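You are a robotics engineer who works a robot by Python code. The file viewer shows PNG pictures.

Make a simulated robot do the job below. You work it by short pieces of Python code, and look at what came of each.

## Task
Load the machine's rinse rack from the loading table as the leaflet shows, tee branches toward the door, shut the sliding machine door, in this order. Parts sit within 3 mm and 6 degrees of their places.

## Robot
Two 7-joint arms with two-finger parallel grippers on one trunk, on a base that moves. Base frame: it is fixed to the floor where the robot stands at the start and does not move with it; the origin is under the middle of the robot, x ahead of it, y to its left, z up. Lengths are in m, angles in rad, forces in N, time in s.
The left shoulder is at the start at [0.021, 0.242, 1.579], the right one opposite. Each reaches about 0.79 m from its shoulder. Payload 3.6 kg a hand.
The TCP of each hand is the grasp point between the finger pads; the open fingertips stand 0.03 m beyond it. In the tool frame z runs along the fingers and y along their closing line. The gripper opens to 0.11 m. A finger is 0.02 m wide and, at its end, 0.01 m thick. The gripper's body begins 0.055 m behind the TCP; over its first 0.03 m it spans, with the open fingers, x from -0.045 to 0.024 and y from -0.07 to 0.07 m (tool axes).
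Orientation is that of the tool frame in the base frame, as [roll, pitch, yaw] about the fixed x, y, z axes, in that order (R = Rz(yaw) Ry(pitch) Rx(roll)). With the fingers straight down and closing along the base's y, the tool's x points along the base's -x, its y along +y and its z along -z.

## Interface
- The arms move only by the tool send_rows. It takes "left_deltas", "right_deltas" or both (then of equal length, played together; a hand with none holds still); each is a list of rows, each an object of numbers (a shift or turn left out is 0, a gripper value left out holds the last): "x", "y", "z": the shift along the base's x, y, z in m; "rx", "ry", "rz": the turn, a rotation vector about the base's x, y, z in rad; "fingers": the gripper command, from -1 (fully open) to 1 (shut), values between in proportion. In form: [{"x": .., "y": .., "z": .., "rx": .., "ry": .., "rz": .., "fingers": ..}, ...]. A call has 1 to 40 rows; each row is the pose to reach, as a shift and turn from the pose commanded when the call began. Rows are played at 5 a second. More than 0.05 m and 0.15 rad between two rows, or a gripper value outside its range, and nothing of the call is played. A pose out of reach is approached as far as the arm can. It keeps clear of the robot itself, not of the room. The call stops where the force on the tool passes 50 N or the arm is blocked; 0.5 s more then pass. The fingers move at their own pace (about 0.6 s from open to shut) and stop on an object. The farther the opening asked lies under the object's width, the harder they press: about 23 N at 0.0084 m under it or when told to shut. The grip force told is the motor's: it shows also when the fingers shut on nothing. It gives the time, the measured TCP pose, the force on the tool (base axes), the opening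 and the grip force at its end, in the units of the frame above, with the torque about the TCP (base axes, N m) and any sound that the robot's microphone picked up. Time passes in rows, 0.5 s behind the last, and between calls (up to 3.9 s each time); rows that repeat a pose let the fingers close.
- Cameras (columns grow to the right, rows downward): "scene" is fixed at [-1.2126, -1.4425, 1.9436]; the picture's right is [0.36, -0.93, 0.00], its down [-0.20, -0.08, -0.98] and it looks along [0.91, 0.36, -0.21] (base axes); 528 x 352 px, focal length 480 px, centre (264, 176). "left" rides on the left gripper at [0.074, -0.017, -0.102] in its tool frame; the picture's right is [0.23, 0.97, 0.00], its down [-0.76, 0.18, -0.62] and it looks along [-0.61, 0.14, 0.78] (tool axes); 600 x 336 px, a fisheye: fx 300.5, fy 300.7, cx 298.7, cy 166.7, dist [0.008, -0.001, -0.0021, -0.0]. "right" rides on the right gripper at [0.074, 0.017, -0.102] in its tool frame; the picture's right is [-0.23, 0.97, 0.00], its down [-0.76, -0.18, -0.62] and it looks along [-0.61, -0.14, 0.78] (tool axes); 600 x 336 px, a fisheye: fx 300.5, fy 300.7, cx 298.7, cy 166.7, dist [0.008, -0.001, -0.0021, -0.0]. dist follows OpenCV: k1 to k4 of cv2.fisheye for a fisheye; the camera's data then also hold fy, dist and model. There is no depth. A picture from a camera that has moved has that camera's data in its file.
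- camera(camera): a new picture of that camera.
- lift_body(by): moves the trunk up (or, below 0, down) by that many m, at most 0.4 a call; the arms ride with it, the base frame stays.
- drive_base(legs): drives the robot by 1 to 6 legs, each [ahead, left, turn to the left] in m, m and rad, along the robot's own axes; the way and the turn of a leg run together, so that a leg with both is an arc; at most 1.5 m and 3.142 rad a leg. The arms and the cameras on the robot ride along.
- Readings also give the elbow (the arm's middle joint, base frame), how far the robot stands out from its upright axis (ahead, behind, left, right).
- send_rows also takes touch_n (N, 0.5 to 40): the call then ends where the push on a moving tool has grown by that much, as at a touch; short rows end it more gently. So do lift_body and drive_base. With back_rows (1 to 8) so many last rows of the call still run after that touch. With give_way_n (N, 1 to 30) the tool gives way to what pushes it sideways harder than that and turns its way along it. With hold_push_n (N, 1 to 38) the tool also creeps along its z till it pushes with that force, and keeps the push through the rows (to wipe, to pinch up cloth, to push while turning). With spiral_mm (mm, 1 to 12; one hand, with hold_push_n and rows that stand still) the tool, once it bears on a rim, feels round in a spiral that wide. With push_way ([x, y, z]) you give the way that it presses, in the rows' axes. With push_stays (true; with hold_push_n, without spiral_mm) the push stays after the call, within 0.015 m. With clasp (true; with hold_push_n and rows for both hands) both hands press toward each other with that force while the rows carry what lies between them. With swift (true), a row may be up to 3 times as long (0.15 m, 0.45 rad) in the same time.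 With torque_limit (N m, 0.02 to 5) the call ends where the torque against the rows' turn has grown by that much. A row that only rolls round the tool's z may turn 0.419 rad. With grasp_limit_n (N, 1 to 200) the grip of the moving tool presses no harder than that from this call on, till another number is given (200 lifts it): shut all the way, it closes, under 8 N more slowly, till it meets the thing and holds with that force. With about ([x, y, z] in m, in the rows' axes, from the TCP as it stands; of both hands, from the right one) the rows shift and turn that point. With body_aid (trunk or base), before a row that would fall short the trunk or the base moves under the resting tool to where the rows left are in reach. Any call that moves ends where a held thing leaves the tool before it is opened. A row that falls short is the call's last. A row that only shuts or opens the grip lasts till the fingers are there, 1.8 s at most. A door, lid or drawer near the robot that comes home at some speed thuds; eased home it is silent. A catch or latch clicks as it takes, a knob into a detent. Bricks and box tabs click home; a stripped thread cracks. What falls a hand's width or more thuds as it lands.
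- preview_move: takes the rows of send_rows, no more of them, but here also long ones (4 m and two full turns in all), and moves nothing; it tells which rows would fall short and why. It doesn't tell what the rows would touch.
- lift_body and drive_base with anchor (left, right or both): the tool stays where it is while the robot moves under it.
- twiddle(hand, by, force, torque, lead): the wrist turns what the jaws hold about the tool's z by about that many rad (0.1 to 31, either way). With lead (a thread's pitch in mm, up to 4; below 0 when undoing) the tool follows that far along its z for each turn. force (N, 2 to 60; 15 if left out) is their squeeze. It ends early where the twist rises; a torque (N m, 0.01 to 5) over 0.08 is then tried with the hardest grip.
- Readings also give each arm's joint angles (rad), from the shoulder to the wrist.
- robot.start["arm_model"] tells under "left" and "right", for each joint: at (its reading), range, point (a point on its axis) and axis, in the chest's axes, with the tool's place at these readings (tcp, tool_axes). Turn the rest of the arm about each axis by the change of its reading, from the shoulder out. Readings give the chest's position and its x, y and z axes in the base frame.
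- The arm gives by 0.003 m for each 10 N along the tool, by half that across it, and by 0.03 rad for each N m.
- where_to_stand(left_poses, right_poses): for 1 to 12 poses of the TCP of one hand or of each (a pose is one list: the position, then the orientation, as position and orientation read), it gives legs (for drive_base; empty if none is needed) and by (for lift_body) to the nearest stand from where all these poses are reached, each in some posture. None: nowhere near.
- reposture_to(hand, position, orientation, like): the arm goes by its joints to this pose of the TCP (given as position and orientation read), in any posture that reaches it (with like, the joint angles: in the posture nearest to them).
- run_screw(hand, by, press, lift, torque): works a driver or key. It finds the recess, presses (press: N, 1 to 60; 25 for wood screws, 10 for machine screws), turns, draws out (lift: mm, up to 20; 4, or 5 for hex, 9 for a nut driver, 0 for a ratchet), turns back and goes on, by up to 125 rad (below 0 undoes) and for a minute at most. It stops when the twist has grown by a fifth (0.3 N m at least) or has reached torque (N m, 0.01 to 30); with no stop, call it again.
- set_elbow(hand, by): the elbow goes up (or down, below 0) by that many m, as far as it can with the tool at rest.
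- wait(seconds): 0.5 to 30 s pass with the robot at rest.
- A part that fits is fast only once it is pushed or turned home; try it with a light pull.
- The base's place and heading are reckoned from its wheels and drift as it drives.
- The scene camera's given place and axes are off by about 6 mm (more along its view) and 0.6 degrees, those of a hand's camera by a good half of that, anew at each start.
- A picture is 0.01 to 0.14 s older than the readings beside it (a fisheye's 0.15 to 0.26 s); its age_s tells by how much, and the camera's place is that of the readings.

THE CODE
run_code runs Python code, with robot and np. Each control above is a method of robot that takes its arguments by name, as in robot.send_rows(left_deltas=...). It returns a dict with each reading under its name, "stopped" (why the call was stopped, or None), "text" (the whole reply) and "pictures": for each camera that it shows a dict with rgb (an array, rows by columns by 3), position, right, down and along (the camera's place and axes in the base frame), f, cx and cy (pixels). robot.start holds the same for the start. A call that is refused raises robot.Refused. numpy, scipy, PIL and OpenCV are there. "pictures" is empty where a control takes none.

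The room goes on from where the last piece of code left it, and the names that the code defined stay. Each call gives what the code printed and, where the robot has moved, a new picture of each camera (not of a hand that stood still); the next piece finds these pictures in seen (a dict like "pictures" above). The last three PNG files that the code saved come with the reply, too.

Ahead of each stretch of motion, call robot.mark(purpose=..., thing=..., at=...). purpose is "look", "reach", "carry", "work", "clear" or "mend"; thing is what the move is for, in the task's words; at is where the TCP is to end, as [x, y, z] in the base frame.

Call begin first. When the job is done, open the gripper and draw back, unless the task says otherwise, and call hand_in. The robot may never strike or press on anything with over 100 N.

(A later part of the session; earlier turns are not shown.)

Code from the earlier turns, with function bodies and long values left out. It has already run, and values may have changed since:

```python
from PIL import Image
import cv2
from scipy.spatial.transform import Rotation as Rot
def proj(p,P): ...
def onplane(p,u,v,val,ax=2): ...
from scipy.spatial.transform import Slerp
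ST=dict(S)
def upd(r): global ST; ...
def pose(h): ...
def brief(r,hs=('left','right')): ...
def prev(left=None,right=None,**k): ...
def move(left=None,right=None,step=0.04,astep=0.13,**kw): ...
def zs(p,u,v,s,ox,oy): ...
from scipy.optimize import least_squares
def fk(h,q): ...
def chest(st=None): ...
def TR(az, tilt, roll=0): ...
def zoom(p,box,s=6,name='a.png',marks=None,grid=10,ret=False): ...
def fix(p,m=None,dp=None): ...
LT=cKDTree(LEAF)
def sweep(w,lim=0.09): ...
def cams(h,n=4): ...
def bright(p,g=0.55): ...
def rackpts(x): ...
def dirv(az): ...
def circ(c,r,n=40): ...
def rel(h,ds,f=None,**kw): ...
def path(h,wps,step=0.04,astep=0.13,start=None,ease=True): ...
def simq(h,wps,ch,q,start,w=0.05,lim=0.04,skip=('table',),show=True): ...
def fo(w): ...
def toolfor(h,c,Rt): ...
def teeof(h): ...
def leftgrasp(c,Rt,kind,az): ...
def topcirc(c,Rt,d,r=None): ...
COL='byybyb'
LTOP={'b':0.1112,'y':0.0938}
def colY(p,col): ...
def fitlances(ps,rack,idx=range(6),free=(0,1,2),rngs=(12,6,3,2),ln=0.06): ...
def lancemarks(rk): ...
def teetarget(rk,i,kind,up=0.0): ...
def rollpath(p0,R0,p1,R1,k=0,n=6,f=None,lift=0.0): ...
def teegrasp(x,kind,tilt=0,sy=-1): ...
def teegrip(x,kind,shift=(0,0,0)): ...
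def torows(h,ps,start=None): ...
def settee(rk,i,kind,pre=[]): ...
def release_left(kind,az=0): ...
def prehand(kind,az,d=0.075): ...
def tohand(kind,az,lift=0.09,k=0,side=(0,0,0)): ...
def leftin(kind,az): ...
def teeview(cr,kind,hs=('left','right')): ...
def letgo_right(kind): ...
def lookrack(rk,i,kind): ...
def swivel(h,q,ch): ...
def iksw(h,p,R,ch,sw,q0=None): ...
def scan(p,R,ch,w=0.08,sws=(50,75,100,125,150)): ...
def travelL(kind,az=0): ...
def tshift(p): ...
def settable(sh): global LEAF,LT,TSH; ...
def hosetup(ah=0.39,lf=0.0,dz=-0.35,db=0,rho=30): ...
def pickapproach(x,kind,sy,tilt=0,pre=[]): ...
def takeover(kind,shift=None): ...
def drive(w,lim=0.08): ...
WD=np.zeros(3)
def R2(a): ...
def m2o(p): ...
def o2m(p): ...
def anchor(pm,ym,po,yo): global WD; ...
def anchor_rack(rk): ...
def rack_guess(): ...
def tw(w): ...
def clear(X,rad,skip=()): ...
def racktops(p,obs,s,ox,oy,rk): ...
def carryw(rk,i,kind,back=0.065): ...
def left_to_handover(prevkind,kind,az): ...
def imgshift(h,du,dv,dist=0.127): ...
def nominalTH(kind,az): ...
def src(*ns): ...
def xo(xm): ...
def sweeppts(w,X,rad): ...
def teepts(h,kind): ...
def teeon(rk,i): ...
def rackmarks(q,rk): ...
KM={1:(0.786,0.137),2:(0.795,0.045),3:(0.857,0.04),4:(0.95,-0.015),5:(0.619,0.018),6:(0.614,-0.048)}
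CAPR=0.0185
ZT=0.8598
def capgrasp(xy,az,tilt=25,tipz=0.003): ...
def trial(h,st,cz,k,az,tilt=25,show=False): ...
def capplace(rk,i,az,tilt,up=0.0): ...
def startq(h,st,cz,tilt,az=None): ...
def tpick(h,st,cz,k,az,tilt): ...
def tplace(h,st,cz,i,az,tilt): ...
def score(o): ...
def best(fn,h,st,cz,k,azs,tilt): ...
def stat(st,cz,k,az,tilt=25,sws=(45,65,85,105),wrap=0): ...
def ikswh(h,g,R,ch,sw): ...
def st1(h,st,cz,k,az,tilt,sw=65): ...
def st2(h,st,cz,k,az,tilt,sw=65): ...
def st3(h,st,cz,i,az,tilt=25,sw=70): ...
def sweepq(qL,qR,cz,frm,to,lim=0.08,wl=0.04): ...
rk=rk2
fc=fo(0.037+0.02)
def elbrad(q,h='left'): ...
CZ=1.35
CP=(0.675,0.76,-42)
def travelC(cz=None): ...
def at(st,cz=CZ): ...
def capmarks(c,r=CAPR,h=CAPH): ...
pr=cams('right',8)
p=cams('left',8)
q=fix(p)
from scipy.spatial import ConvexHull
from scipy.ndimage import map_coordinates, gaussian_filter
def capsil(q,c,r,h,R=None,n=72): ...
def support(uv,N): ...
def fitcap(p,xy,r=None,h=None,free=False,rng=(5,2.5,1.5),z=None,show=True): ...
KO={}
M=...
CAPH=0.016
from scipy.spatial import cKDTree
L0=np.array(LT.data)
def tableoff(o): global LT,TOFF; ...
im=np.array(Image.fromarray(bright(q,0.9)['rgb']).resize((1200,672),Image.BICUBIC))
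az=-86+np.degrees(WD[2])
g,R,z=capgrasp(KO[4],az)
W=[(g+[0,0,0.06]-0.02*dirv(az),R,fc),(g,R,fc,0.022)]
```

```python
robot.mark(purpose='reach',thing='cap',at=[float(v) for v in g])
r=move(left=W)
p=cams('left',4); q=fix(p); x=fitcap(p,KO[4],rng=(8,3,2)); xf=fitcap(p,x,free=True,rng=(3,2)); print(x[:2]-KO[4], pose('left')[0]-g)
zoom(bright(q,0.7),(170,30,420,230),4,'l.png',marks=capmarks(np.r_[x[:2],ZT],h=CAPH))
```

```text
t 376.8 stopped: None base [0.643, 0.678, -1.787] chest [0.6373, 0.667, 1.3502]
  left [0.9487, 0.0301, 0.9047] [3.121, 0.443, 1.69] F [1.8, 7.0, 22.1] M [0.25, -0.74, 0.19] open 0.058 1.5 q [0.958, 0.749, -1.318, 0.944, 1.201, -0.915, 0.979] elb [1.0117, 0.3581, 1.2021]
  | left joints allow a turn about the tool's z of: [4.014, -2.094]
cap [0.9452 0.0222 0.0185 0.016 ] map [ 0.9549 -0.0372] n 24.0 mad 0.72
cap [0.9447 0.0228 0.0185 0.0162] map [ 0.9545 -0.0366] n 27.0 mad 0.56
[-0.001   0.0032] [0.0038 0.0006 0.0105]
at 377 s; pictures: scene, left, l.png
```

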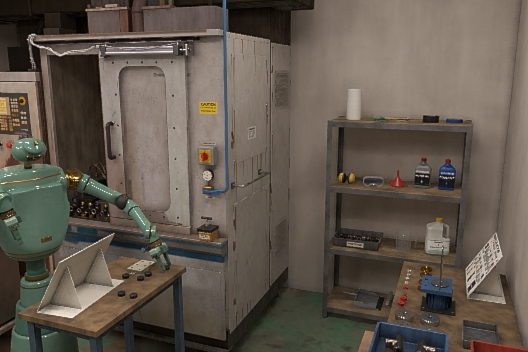

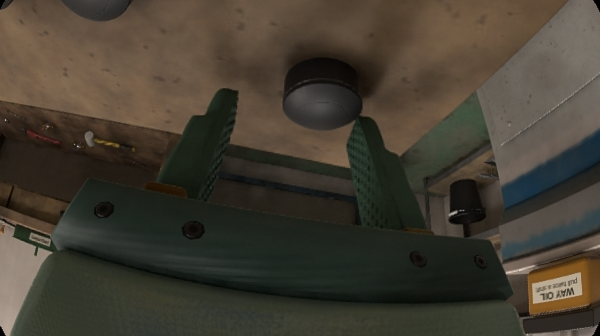

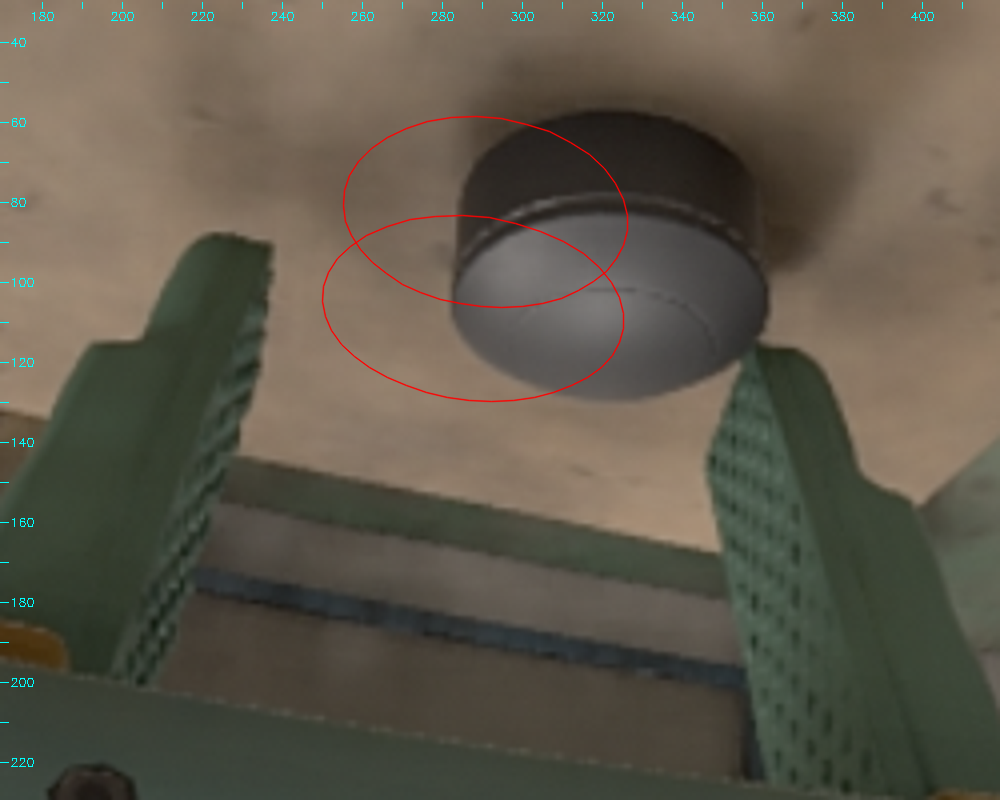

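```python
c=onplane(q,322,106,ZT+CAPH); x=fitcap(p,c,rng=(5,3,2)); xf=fitcap(p,x,free=True,rng=(3,2)); print(x[:2]-KO[4])
M=[]
for k in KO: M+=capmarks(np.r_[KO[k],ZT],h=CAPH)
zoom(bright(q,0.7),(0,0,600,230),2,'l.png',marks=M)
print(p['position'],q['position'],p['right'],q['right'],p['along'],q['along'])
print(ST['chest axes'], ST['trunk travel left (down, up)'])
P,Rm,_,_=fk('left',ST['left_joint angles']); c_,C_=chest(); print(C_@P+c_,pose('left')[0])
```

```text
cap [0.9596 0.0299 0.0185 0.016 ] map [ 0.9696 -0.0303] n 38.0 mad 0.62
cap [0.96   0.0292 0.0193 0.0153] map [ 0.9701 -0.031 ] n 39.0 mad 0.28
[0.0134 0.0109]
[0.9152 0.1368 0.9638] [0.9188 0.137  0.9647] [ 0.9411  0.3288 -0.0788] [ 0.9426  0.3245 -0.0787] [ 0.2623 -0.8569 -0.4439] [ 0.2585 -0.8584 -0.443 ]
[[-0.2155, -0.9757, -0.0401], [0.9765, -0.2157, 0.0013], [-0.0099, -0.0389, 0.9992]] [-0.46, 0.303]
[0.9601 0.0257 0.8981] [0.9487 0.0301 0.9047]
at 377 s; pictures: l.png
```

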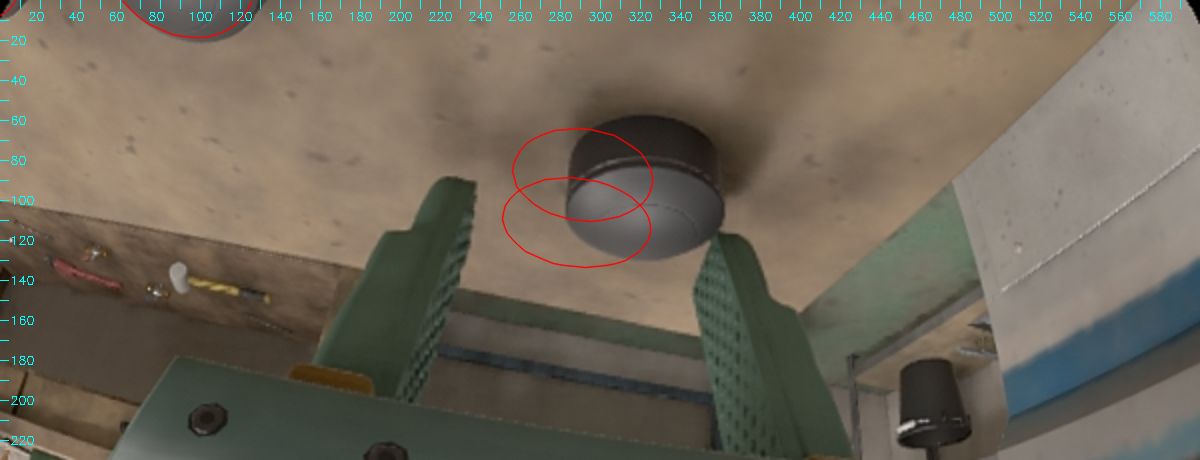

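```python
print(onplane(q,397,157.5,ZT), onplane(q,230,143,ZT))
pe=seen.get('left')
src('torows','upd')
rows=path('left',W,start=(np.array([0.80,0.24,1.175]),TR(-84,25)))
for p_,R_,f_ in rows: print((p_-g).round(3),end=' ')
print(r['text'])
```

```text
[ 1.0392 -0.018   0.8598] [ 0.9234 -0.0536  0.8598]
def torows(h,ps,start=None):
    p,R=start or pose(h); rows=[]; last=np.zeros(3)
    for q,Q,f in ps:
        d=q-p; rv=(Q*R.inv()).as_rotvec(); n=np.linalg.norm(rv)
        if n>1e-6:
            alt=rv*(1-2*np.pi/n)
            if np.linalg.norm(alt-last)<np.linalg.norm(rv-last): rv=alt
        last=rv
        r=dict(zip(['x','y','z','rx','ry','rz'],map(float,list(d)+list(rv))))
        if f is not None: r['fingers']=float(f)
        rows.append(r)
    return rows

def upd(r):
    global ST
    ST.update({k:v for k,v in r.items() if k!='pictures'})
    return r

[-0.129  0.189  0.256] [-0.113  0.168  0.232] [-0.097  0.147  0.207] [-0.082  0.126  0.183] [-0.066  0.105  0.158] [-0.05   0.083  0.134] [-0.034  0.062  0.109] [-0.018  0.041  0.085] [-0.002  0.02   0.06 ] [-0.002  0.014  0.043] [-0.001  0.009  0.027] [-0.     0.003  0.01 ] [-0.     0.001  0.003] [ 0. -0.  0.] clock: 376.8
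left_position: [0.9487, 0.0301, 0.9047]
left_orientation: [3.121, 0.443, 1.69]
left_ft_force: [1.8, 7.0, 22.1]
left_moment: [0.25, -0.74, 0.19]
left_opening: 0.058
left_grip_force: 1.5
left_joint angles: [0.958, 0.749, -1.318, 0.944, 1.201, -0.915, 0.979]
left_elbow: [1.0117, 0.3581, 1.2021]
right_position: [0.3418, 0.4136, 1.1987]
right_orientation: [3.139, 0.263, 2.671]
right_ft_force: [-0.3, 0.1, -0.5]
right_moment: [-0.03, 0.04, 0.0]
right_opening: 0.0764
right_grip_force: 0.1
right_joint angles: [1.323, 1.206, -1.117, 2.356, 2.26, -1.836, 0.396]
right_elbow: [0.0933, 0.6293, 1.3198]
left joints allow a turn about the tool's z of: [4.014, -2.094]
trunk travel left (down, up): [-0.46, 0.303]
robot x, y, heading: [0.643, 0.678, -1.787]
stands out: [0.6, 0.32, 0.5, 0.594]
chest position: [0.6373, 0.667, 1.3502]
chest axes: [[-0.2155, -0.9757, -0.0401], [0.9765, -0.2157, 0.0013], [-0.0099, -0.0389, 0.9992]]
at 377 s; pictures: none, as the robot has not moved
```

```python
g2,R2_,z=capgrasp(np.array([0.9590,0.029]),az)
robot.mark(purpose='mend',thing='cap',at=[float(v) for v in g2])
d=g2-g
r=rel('left',[(0,0,0.008),(0,0,0.017),(0.4*d[0],0.4*d[1],0.024),(0.85*d[0],0.85*d[1],0.026),(d[0],d[1],0.026)])
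p=cams('left',4); q=fix(p); x=fitcap(p,[0.959,0.029],rng=(8,4,2)); xf=fitcap(p,x,free=True,rng=(3,2)); print(pose('left')[0]-g2)
zoom(bright(q,0.7),(170,0,420,200),4,'l.png',marks=capmarks(np.r_[x[:2],ZT],h=CAPH))
```

```text
t 379.0 stopped: None base [0.643, 0.6779, -1.787] chest [0.6371, 0.6635, 1.349]
  left [0.9575, 0.038, 0.9213] [-3.139, 0.437, 1.694] F [0.2, 0.0, -0.7] M [-0.02, -0.02, -0.01] open 0.057 0.1 q [0.977, 0.843, -1.354, 1.075, 1.237, -0.925, 1.014] elb [1.0383, 0.3647, 1.2165]
  | left joints allow a turn about the tool's z of: [4.014, -2.094]
cap [0.9592 0.0269 0.0185 0.016 ] map [ 0.9692 -0.0332] n 24.0 mad 0.84
cap [0.9589 0.0235 0.0215 0.0104] map [ 0.9687 -0.0366] n 24.0 mad 0.32
[-0.0002 -0.0016  0.0271]
at 379 s; pictures: scene, right, left, l.png
```

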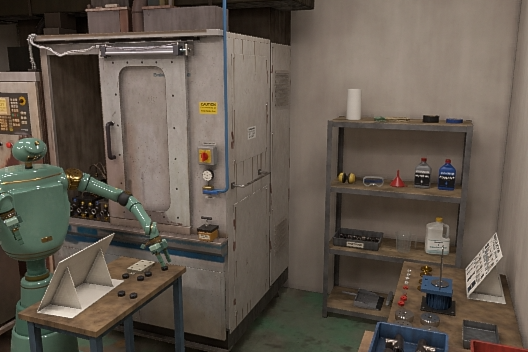

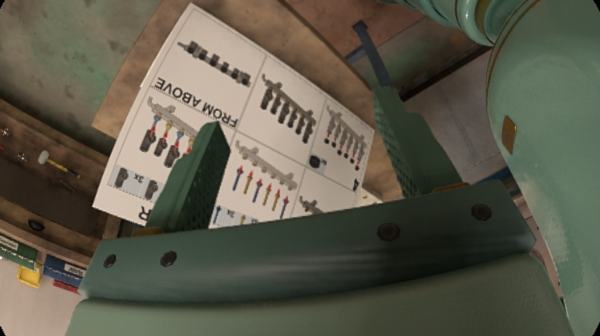

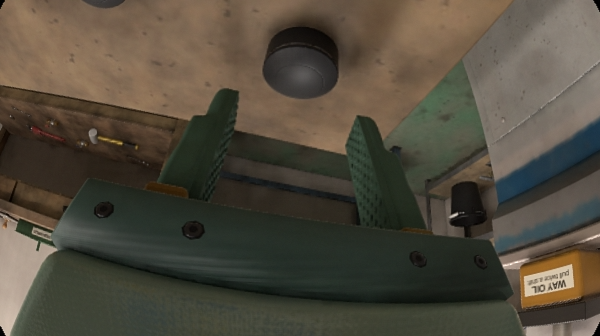

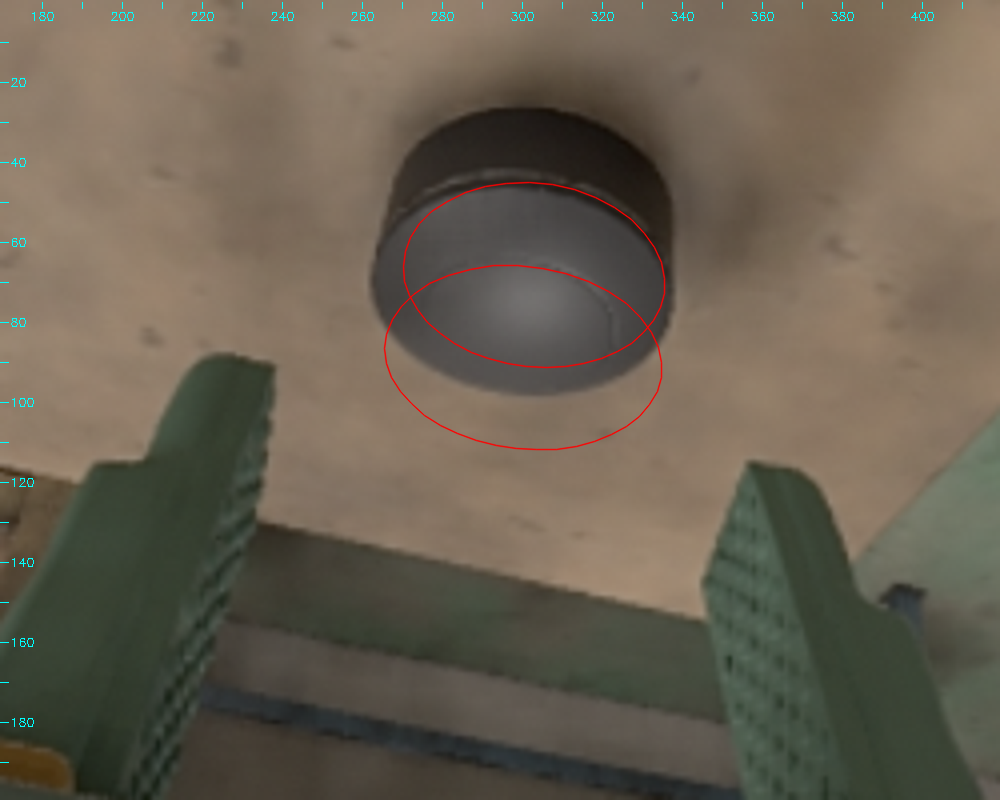

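```python
c=onplane(q,300,72,ZT+CAPH); x=fitcap(p,c,rng=(5,3,2)); xf=fitcap(p,x,free=True,rng=(3,2))
M=[]
for k in KO: M+=capmarks(np.r_[KO[k],ZT],h=CAPH)
M+=capmarks(np.r_[x[:2],ZT],h=CAPH)
edge=np.linspace([0.9234,-0.0536,ZT],[0.80,-0.0536-0.006,ZT],10)
zoom(bright(q,0.7),(0,0,600,230),2,'l.png',marks=M+[edge])
print(onplane(q,235,130,ZT),onplane(q,345,155,ZT),onplane(q,100,102,ZT),onplane(q,450,68,ZT))
```

```text
cap [0.955  0.0386 0.0185 0.016 ] map [ 0.9655 -0.0213] n 40.0 mad 0.5
cap [0.955  0.0382 0.019  0.0155] map [ 0.9655 -0.0217] n 40.0 mad 0.07
[ 0.9322 -0.0539  0.8598] [ 1.0227 -0.0489  0.8598] [ 0.8158 -0.0601  0.8598] [1.0316 0.0681 0.8598]
at 379 s; pictures: l.png
```

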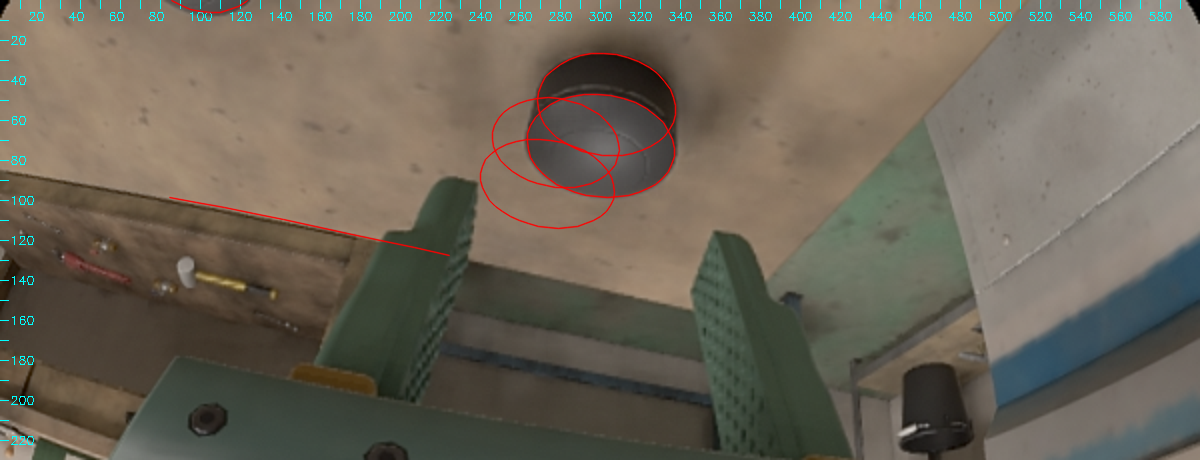

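```python
CAPR=0.019
x=fitcap(p,x,rng=(3,2)); g,R,z=capgrasp(x[:2],az); P=pose('left')[0]; d=g-P; print(d)
robot.mark(purpose='reach',thing='cap',at=[float(v) for v in g])
r=rel('left',[(0.6*d[0],0.6*d[1],-0.001),(d[0],d[1],-0.005),(d[0],d[1],0.45*d[2]),(d[0],d[1],0.7*d[2]),(d[0],d[1],0.9*d[2]),tuple(d)],touch_n=5)
p=cams('left',4); q=fix(p); x2_=fitcap(p,x,rng=(6,4,2)); xf=fitcap(p,x2_,free=True,rng=(3,2)); print(pose('left')[0]-g)
zoom(bright(q,0.7),(170,30,420,230),4,'l.png',marks=capmarks(np.r_[x[:2],ZT],r=CAPR,h=CAPH))
```

```text
cap [0.955  0.0384 0.019  0.016 ] map [ 0.9655 -0.0216] n 40.0 mad 0.31
[-0.0038  0.011  -0.0271]
t 380.8 stopped: None base [0.643, 0.6779, -1.787] chest [0.6371, 0.6635, 1.349]
  left [0.9553, 0.0476, 0.8942] [-3.139, 0.437, 1.694] F [0.5, -0.6, 1.1] M [-0.04, -0.03, 0.0] open 0.057 0.2 q [0.93, 0.813, -1.358, 1.04, 1.189, -0.864, 1.023] elb [1.0318, 0.3679, 1.2046]
  | left joints allow a turn about the tool's z of: [4.189, -2.094]
cap [0.9567 0.0391 0.019  0.016 ] map [ 0.9672 -0.0209] n 40.0 mad 0.62
cap [0.9566 0.0395 0.0186 0.0158] map [ 0.9671 -0.0205] n 40.0 mad 0.2
[ 0.0016 -0.0014 -0.    ]
at 381 s; pictures: scene, left, l.png
```

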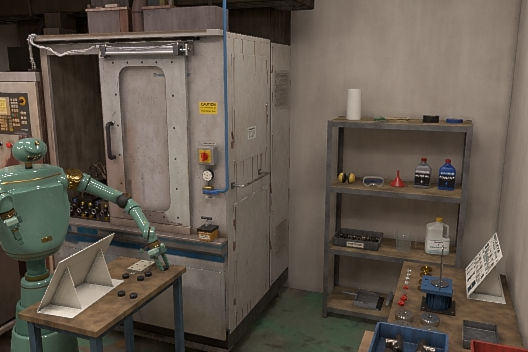

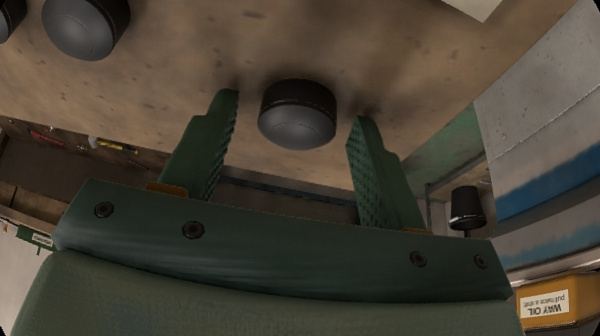

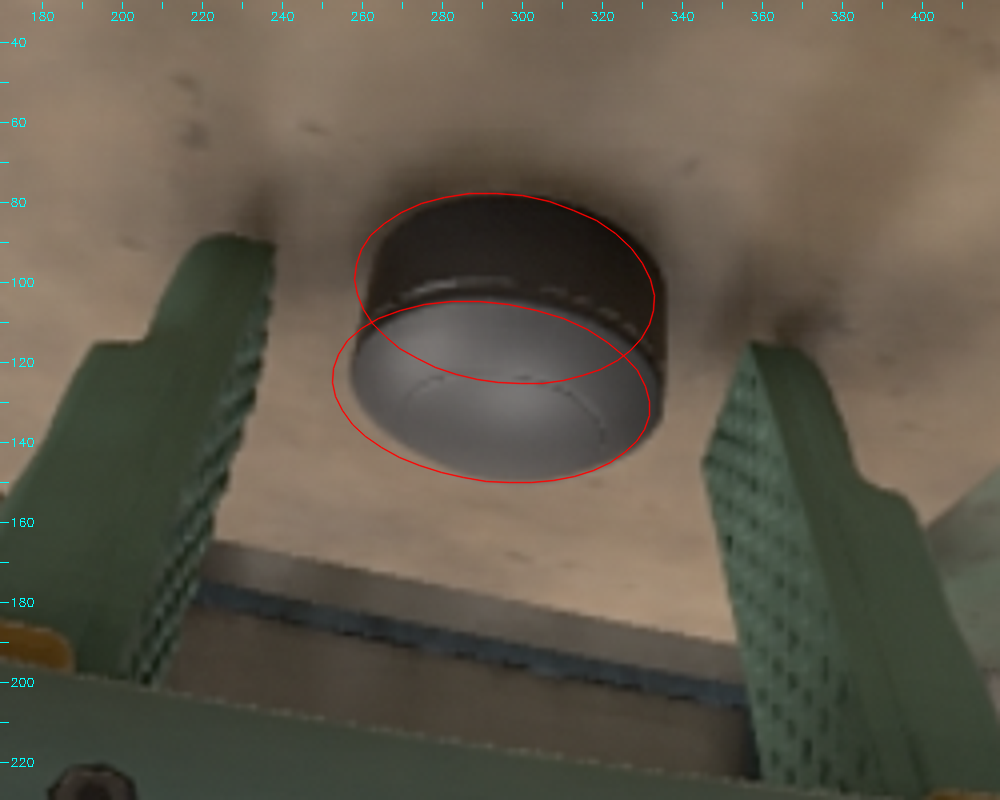

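```python
CAPR=0.0187
r=move(left=[(None,None,1.0)])
p=cams('left',6); q=fix(p); pg=p
zoom(bright(q,0.6),(220,50,380,180),7,'l.png',grid=0)
```

```text
t 381.9 stopped: None base [0.643, 0.6779, -1.787] chest [0.6372, 0.6636, 1.349]
  left [0.9557, 0.0481, 0.8945] [-3.139, 0.437, 1.694] F [-0.4, 0.8, -1.7] M [-0.01, 0.01, 0.01] open 0.0372 23.0 q [0.93, 0.815, -1.358, 1.042, 1.189, -0.866, 1.023] elb [1.0318, 0.3679, 1.2046]
  | left joints allow a turn about the tool's z of: [4.189, -2.094]
at 382 s; pictures: scene, left, l.png
```

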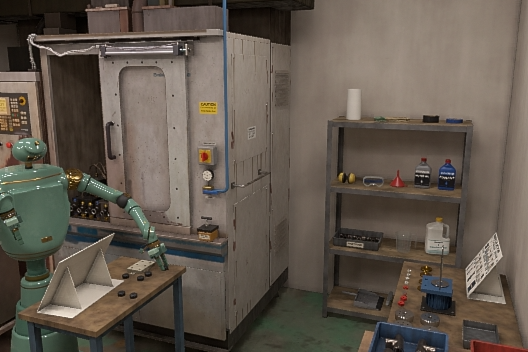

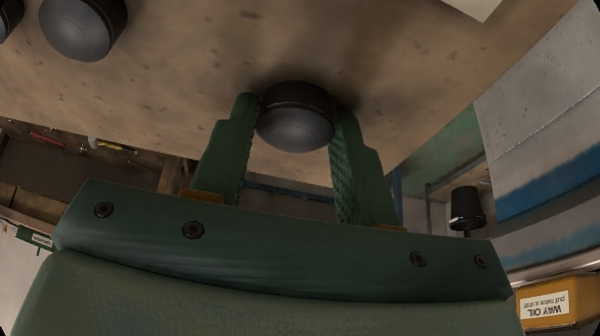

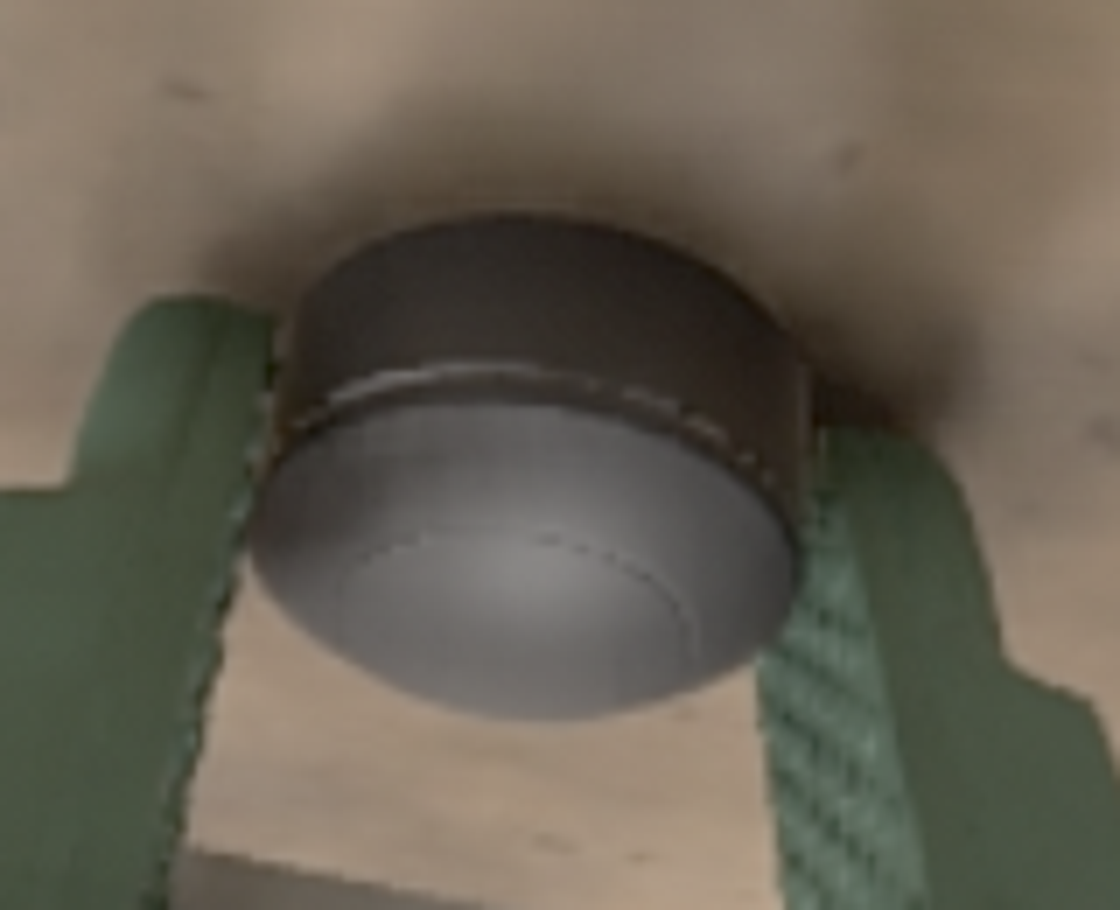

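```python
CAPR=0.0185
def polyd(poly,uv):
    a=poly;b=np.roll(poly,-1,0);ab=b-a;o=[]
    for u in uv:
        t=np.clip(((u-a)*ab).sum(1)/(ab*ab).sum(1),0,1); d=np.linalg.norm(a+t[:,None]*ab-u,axis=1); j=d.argmin(); o.append(d[j]*np.sign(ab[j,0]*(u-a[j])[1]-ab[j,1]*(u-a[j])[0]))
    return np.array(o)
def njac(f,h): return lambda y:np.array([(f(y+e)-f(y-e))/2/e.sum() for e in np.diag(h)]).T
def capinhand(p,pts,s,ox,oy,c0,freeh=False):
    q=fix(p); uv=np.array([zs(0,u,v,s,ox,oy)[1:] for u,v in pts])
    def f(y): return np.r_[polyd(capsil(q,y[:3],CAPR,y[3],n=180),uv),(y[3]-CAPH)/(0.01 if freeh else 0.0001)]
    so=least_squares(f,np.r_[c0,CAPH],x_scale=1e-3,jac=njac(f,[1e-4]*4)); P,R=p['tcp']
    print('cap',so.x.round(4),'in hand',R.inv().apply(so.x[:3]-P).round(4),so.fun.round(1)); return so.x[:3]
pts=[(330,275),(420,225),(520,212),(620,228),(720,275),(785,335),(300,625),(400,690),(520,718),(620,712),(720,675),(250,520),(807,470),(292,350)]
c1=capinhand(p,pts,7,220,50,[0.9566,0.039,ZT],True); c2=capinhand(p,pts,7,220,50,[0.9566,0.039,ZT])
P,R=pose('left'); print('table solution',R.inv().apply(np.r_[x2_[:2],ZT]-P))
zoom(bright(q,0.6),(220,50,380,180),7,'l.png',grid=0,marks=capmarks(c2,r=CAPR,h=CAPH))
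tl=travelC()
W=[(P+[0,0,0.02],R,None,0.01),(P+[-0.02,0.04,0.11],R),tl]
qL,_,_,_=simq('left',W,chest(),ST['left_joint angles'],None,w=0.04,lim=0.07)
b=ST['robot x, y, heading']; me=(*o2m(b)[:2],np.degrees(b[2]-WD[2])); print(me)
print(sweepq(qL,ST['right_joint angles'],CZ,me,[CP]))
```

```text
cap [0.9563 0.0399 0.8617 0.0159] in hand [ 0.0065 -0.0003  0.0332] [ 0.1 -0.3 -0.3  0.   0.5  0.1  0.4 -0.6 -0.8 -0.1  1.2 -0.3 -0.7  0.5 -0. ]
cap [0.9564 0.0397 0.8614 0.016 ] in hand [ 0.0063 -0.0003  0.0335] [ 0.1 -0.2 -0.3  0.1  0.5  0.1  0.4 -0.5 -0.7 -0.   1.2 -0.3 -0.8  0.4 -0. ]
table solution [ 0.0065 -0.      0.0353]
left n 15 err 0.0001 q [ 1.44  1.   -1.37  2.37  1.83 -2.13  2.35] elb [1.08 0.35 1.31] jm 3 0.15 q6max -0.93 {'leg4': (0.068, 21, 0), 'leaf': (0.057, 25, 11)}
(np.float64(0.6856873253784387), np.float64(0.6326910333643031), np.float64(-105.2379282166742))
{'L:door': (0.061, 7, np.float64(0.54)), 'L:handle': (0.004, 7, np.float64(0.54)), 'L:leaf': (0.077, 25, np.float64(0.0))}
at 382 s; pictures: l.png
```

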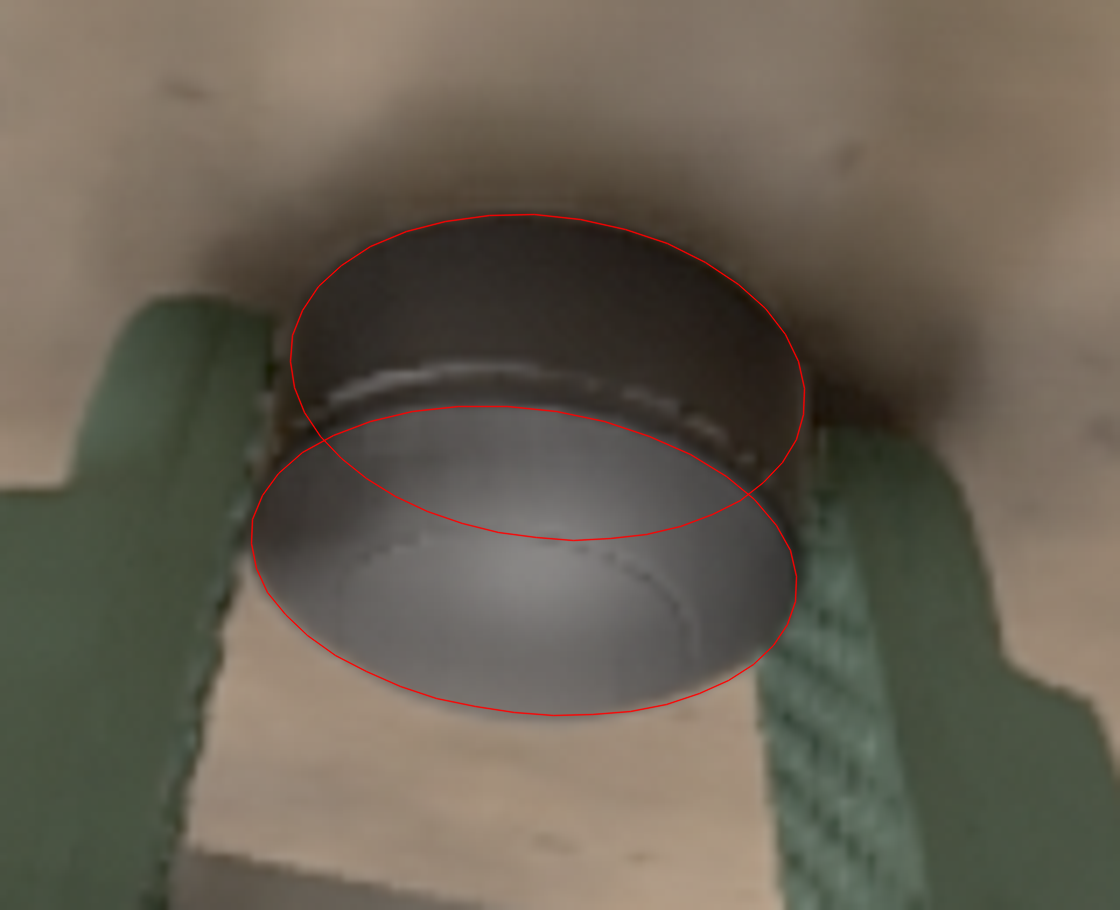

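```python
CH=np.array([0.0056,-0.0003,0.0344]); CRot=R.inv()
robot.mark(purpose='carry',thing='cap',at=[float(v) for v in capplace(rk,3,0,25)[0]])
r=move(left=W)
print(swivel('left',np.array(ST['left_joint angles']),chest()))
if ST['left_elbow'][2]>1.28:
    r=upd(robot.set_elbow(hand='left',by=float(1.25-ST['left_elbow'][2]))); brief(r,['left'])
print(swivel('left',np.array(ST['left_joint angles']),chest()),ST['stands out'])
sweep(tw([CP]),0.1)
```

```text
t 385.8 stopped: None base [0.643, 0.6779, -1.787] chest [0.6371, 0.6636, 1.3487]
  left [0.8008, 0.2402, 1.1734] [3.141, 0.439, 1.664] F [0.4, -0.1, -0.7] M [0.0, 0.0, -0.01] open 0.0372 22.5 q [1.408, 1.037, -1.361, 2.365, 1.782, -2.075, 2.283] elb [1.079, 0.3632, 1.3146]
  | left joints allow a turn about the tool's z of: [5.585, -0.698]
83.31970989315141
t 387.0 stopped: None base [0.643, 0.6779, -1.787] chest [0.6371, 0.6636, 1.3485]
  left [0.8009, 0.2399, 1.1733] [3.141, 0.439, 1.664] F [0.9, -1.0, 0.7] M [0.04, 0.0, -0.02] open 0.0372 23.4 q [1.04, 0.944, -0.941, 2.363, 1.895, -2.414, 2.374] elb [1.0658, 0.3663, 1.2534]
69.160691047764 [0.423, 0.32, 0.553, 0.592]
{'L:door': (0.058, 7), 'L:handle': (0.069, 7), 'L:leaf': (0.063, 25)}
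at 387 s; pictures: scene, left
```

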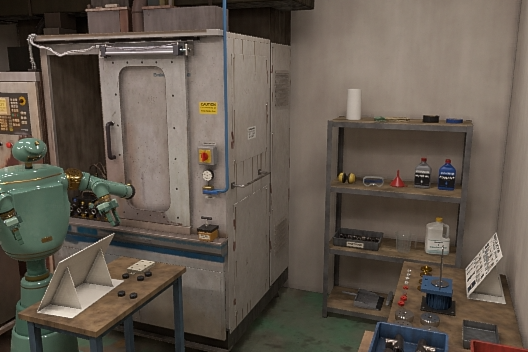

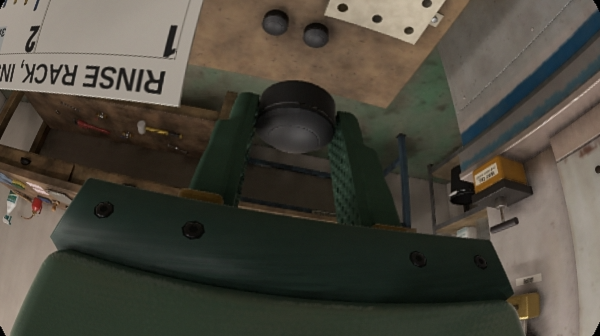

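```python
r=drive(tw([CP]))
p=cams('left',6); q=fix(p)
zoom(bright(q,0.6),(250,20,600,220),3,'l.png',marks=rackmarks(q,rk))
zoom(bright(q,0.6),(330,60,570,200),5,'a.png',grid=0)
```

```text
{'L:door': (0.058, 7), 'L:handle': (0.069, 7), 'L:leaf': (0.063, 25)}
t 390.3 None [0.6225, 0.8051, -0.659]
at 390 s; pictures: scene, right, left, l.png, a.png
```

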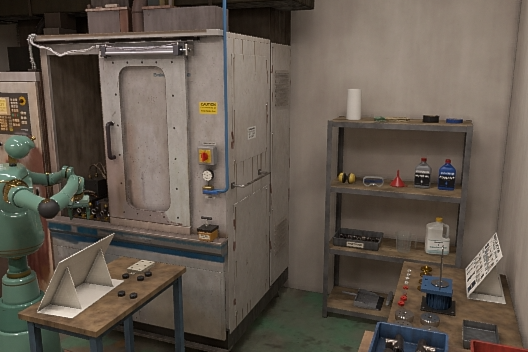

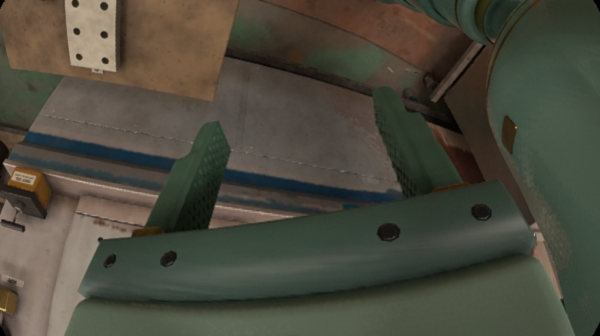

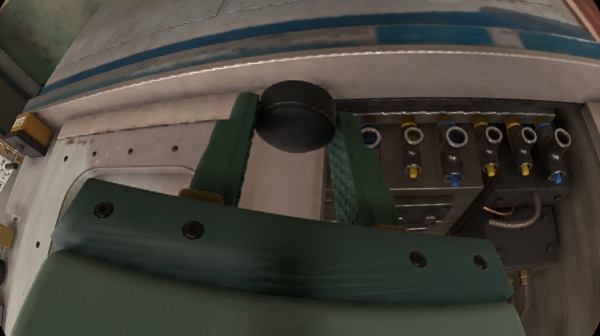

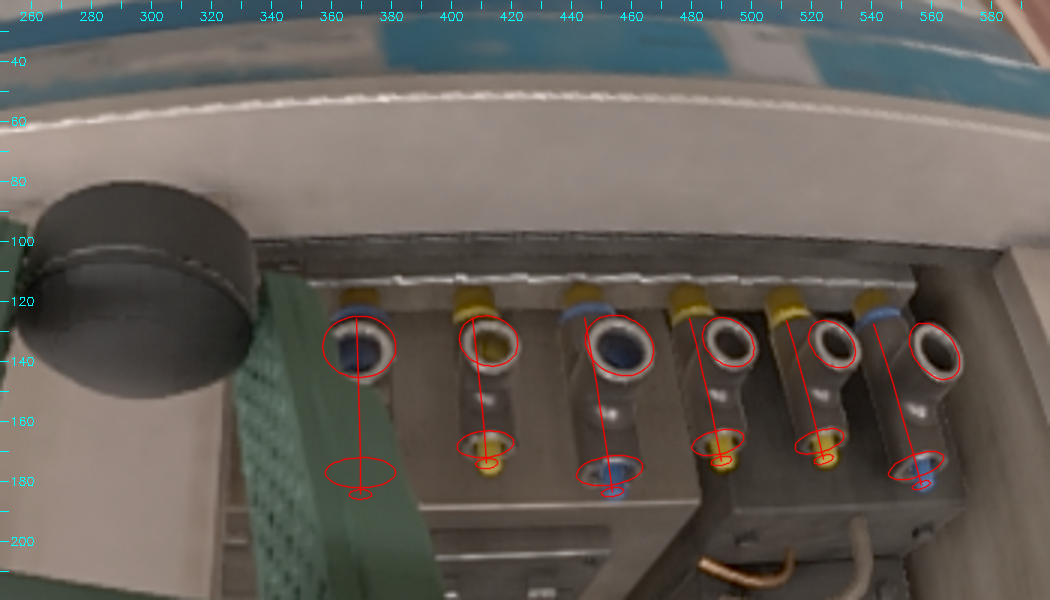

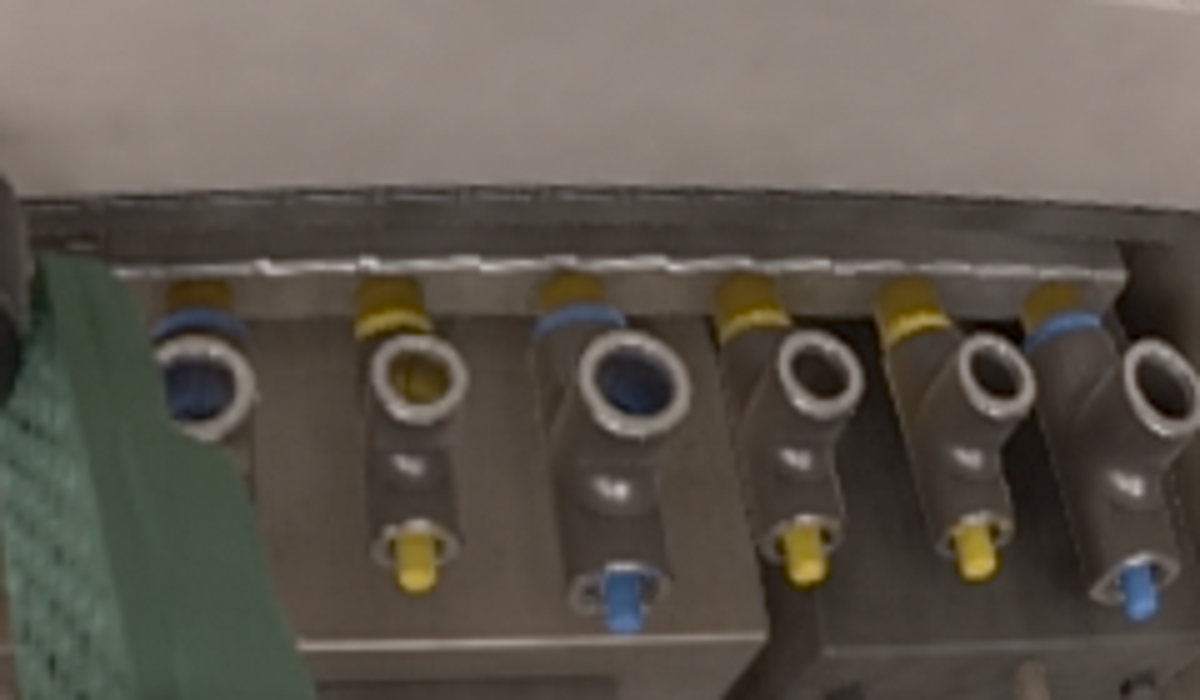

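```python
TIPR=0.0061; TIPC=0.0008
def tipsil(q,c,r=None,ln=0.006):
    r=r or TIPR; a=np.linspace(0,2*np.pi,48,endpoint=False); C=np.c_[np.cos(a),np.sin(a),0*a]
    return proj(q,np.array(c)+np.r_[C*(r-TIPC),C*r-[0,0,TIPC],C*r-[0,0,ln]])
def fittips(p,rk,idx,rng=(4,2.5,1.5),freez=True,dz0=(0,0)):
    q=fix(p); im=p['f32'].astype(float); S_=im.sum(2)+30
    Fy=gaussian_filter((im[...,0]+im[...,1])/2-im[...,2],0.6); Fb=gaussian_filter(im[...,2]-im[...,0],0.6)
    blue=lambda i:COL[i]==COL[0]
    def tops(x): return rackpts(np.r_[x[:3],rk[3:]])+np.array([[0,0,LTOP[COL[i]]+x[3]+(x[4] if blue(i) else 0)] for i in range(6)])
    x=np.r_[rk[:3],dz0,TIPR]
    for rg in rng:
        E=[];T_=tops(x)
        for i in idx:
            u=proj(q,T_[i])-proj(q,T_[i]-[0,0,0.005]); a0=np.arctan2(u[1],u[0]); uv=tipsil(q,T_[i],x[5])
            for a in a0+np.radians([-90,-75,-55,-30,0,30,55,75,90]):
                n=np.array([np.cos(a),np.sin(a)]); pt=uv[:96][(uv[:96]@n).argmax()]
                if abs(abs(a-a0)-np.pi/2)<0.01: pt=pt-0.5*u/np.linalg.norm(u)
                ts=np.arange(-rg,rg+.01,0.1); S=pt+ts[:,None]*n
                if S[:,0].min()<1 or S[:,0].max()>598 or S[:,1].min()<1: continue
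                v=map_coordinates(Fb if blue(i) else Fy,[S[:,1],S[:,0]],order=3,mode='nearest'); g=-np.gradient(v); j=g.argmax()
                if 0<j<len(ts)-1 and g[j]>0.15: E.append((i,n,S[j]@n))
        def f(y):
            T=tops(y); U={i:tipsil(q,T[i],y[5])[:96] for i in idx}
            return np.r_[[(U[i]@n).max()-o for i,n,o in E],(y[2]-rk[2])/0.02,(y[3]-dz0[0])/(0.006 if freez else 0.0003),(y[4]-dz0[1])/0.001,(y[5]-TIPR)/0.0005]
        so=least_squares(f,x,x_scale=[1e-3,1e-3,1e-2,1e-3,1e-3,1e-3],loss='soft_l1',f_scale=0.5,jac=njac(f,[1e-4,1e-4,1e-3,1e-4,1e-4,1e-4])); x=so.x
    res=so.fun[:len(E)]; T=tops(x); own={}
    for i in idx:   # each tip's own offset in the picture
        N=np.array([n for j,n,o in E if j==i]); rr=np.array([r_ for (j,n,o),r_ in zip(E,res) if j==i])
        if len(N)>3: own[i]=np.linalg.lstsq(N,-rr,rcond=None)[0].round(1).tolist()
    print('tips',x.round(4),'n',len(E),'mad',np.median(np.abs(res)).round(2),own)
    return np.r_[x[:3],rk[3:]],T,own
def tipmarks(T): return [circ(t,TIPR-TIPC) for t in T]
rk,T,own=fittips(p,rk,[0,1,2,3,4]); 
zoom(bright(q,0.6),(390,140,580,200),6,'a.png',grid=0,marks=tipmarks(T))
dW=np.degrees(WD[2]); TILT=25.05
def capat(c,az):
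    R=TR(az+np.degrees(WD[2]),TILT); return np.array(c)-R.apply(CH),R
AZ={0:28,1:10,2:3,3:-4,4:-14,5:-28}
def tocap(i,up=0.021):
    g,R=capat(T[i]+[0,0,up],AZ[i]); b=o2m(g); P,R0=pose('left')
    mid=m2o([1.31,float(np.clip(b[1]-0.12*np.tan(np.radians(AZ[i])),0.80,0.99)),max(b[2]+0.03,1.13)])
    return [(mid,Slerp([0,1],Rot.concatenate([R0,R]))(0.75)),(g,R,None,0.03)]
W=tocap(3); simq('left',W,chest(),ST['left_joint angles'],None,w=0.04,lim=0.06); r=prev(W)
```

```text
tips [ 1.4062  0.9859  0.0743  0.0019 -0.0003  0.0055] n 45 mad 0.12 {0: [0.1, -0.0], 1: [0.1, -0.0], 2: [-0.1, 0.2], 3: [-0.1, -0.1], 4: [0.1, 0.0]}
left n 14 err 0.0001 q [ 0.78  1.06 -0.52  1.3   1.35 -1.65  1.15] elb [1.08 1.11 1.24] jm 3 0.15 q6max -1.49 {}
every row is in reach
at 390 s; pictures: scene, a.png
```

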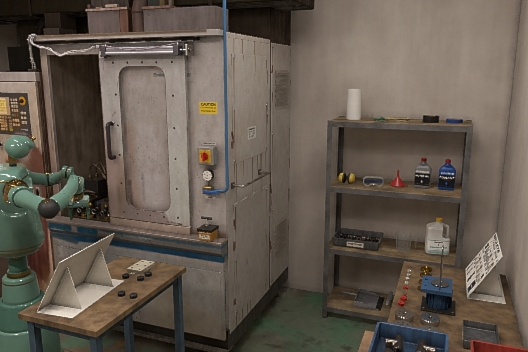

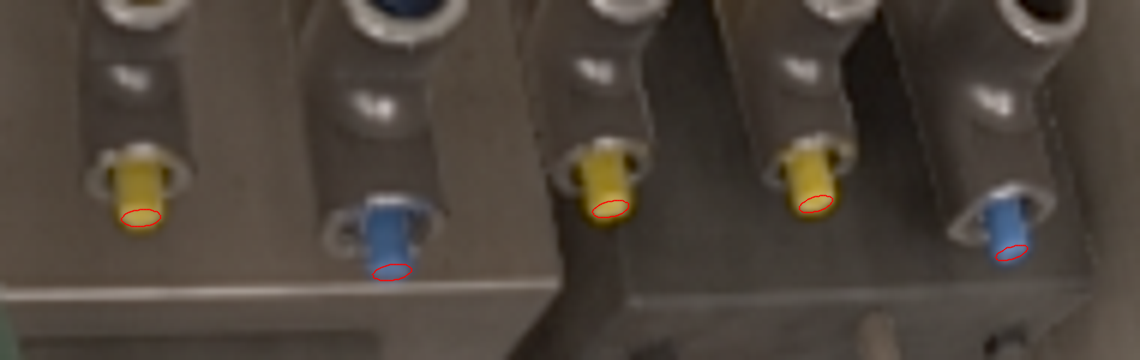

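```python
anchor_rack(rk); tableoff(np.mean([o2m(KO[k])-KM[k] for k in (2,3)],0)); print(TOFF); TIPR=0.0057
W=tocap(3); r=move(left=W)
p=cams('left',6); q=fix(p)
def capnow(p): P,R=p['tcp']; return P+R.apply(CH)
zoom(bright(q,0.6),(0,0,600,230),2,'l.png',marks=tipmarks(T)+capmarks(capnow(p),r=CAPR,h=CAPH))
```

```text
drift [ 0.0081 -0.0098  0.0663] robot on map [0.667  0.7725] -41.6
[-0.0116 -0.0131]
t 393.5 stopped: None base [0.6226, 0.805, -0.659] chest [0.6373, 0.796, 1.3502]
  left [1.398, 0.952, 1.0989] [3.138, 0.435, 3.138] F [1.0, 0.4, -0.2] M [0.03, 0.02, -0.01] open 0.0372 22.8 q [0.813, 1.052, -0.562, 1.232, 1.353, -1.602, 1.11] elb [1.0675, 1.0983, 1.2462]
  | left joints allow a turn about the tool's z of: [4.014, -1.92]
at 393 s; pictures: scene, left, l.png
```

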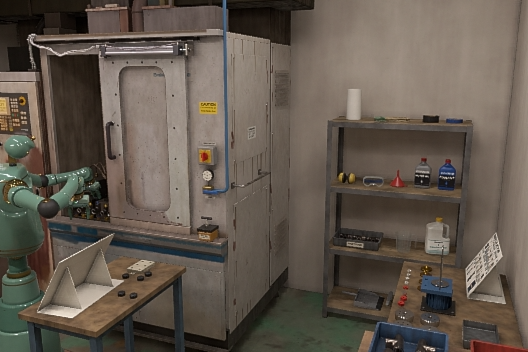

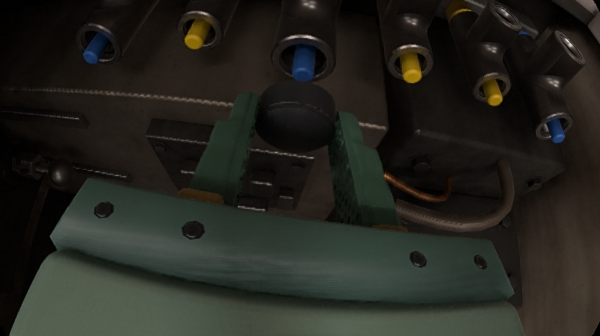

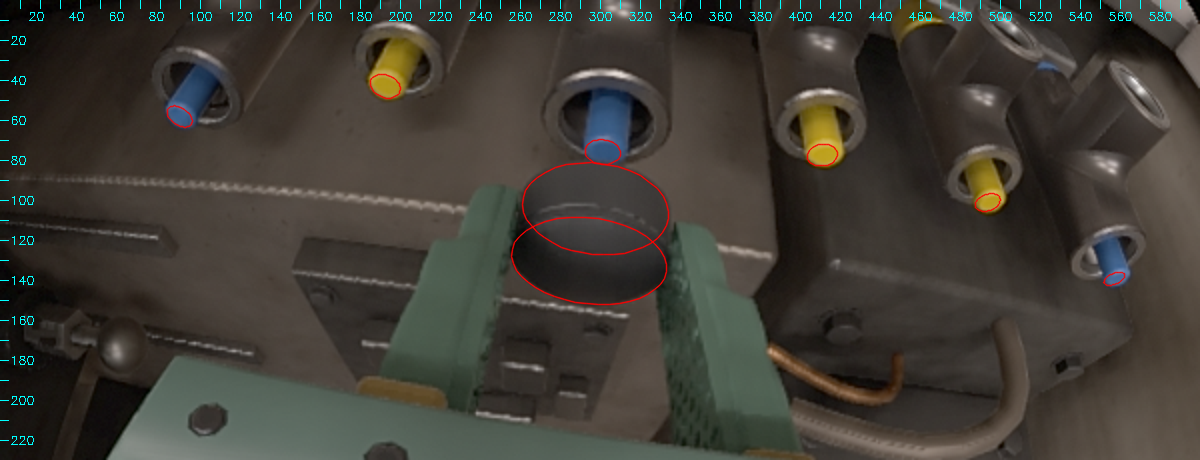

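```python
DZ0=(0.0019,-0.0003)
rk_,T,own=fittips(p,rk,[0,1,2,3,4,5],dz0=DZ0); print(T[3]-capnow(p))
rk2,T2,own=fittips(p,rk,[1,2,4,5],dz0=DZ0); print(T2[3]-capnow(p))
zoom(bright(q,0.55),(240,20,360,165),7,'l.png',grid=0,marks=tipmarks(T)+capmarks(capnow(p),r=CAPR,h=CAPH))
zoom(bright(q,0.55),(240,20,360,165),7,'a.png',grid=0)
```

```text
tips [ 1.4051  0.9864  0.0766  0.0027 -0.0005  0.0057] n 54 mad 0.19 {0: [0.0, 0.1], 1: [0.3, 0.2], 2: [-0.2, 0.1], 3: [-0.0, -0.4], 4: [0.0, -0.2], 5: [0.1, 0.1]}
[ 0.0003  0.0007 -0.0223]
tips [ 1.4051  0.9864  0.0766  0.0027 -0.0005  0.0057] n 36 mad 0.13 {1: [0.2, 0.1], 2: [-0.2, 0.1], 4: [0.0, -0.2], 5: [0.1, 0.0]}
[ 0.0003  0.0007 -0.0222]
at 393 s; pictures: l.png, a.png
```

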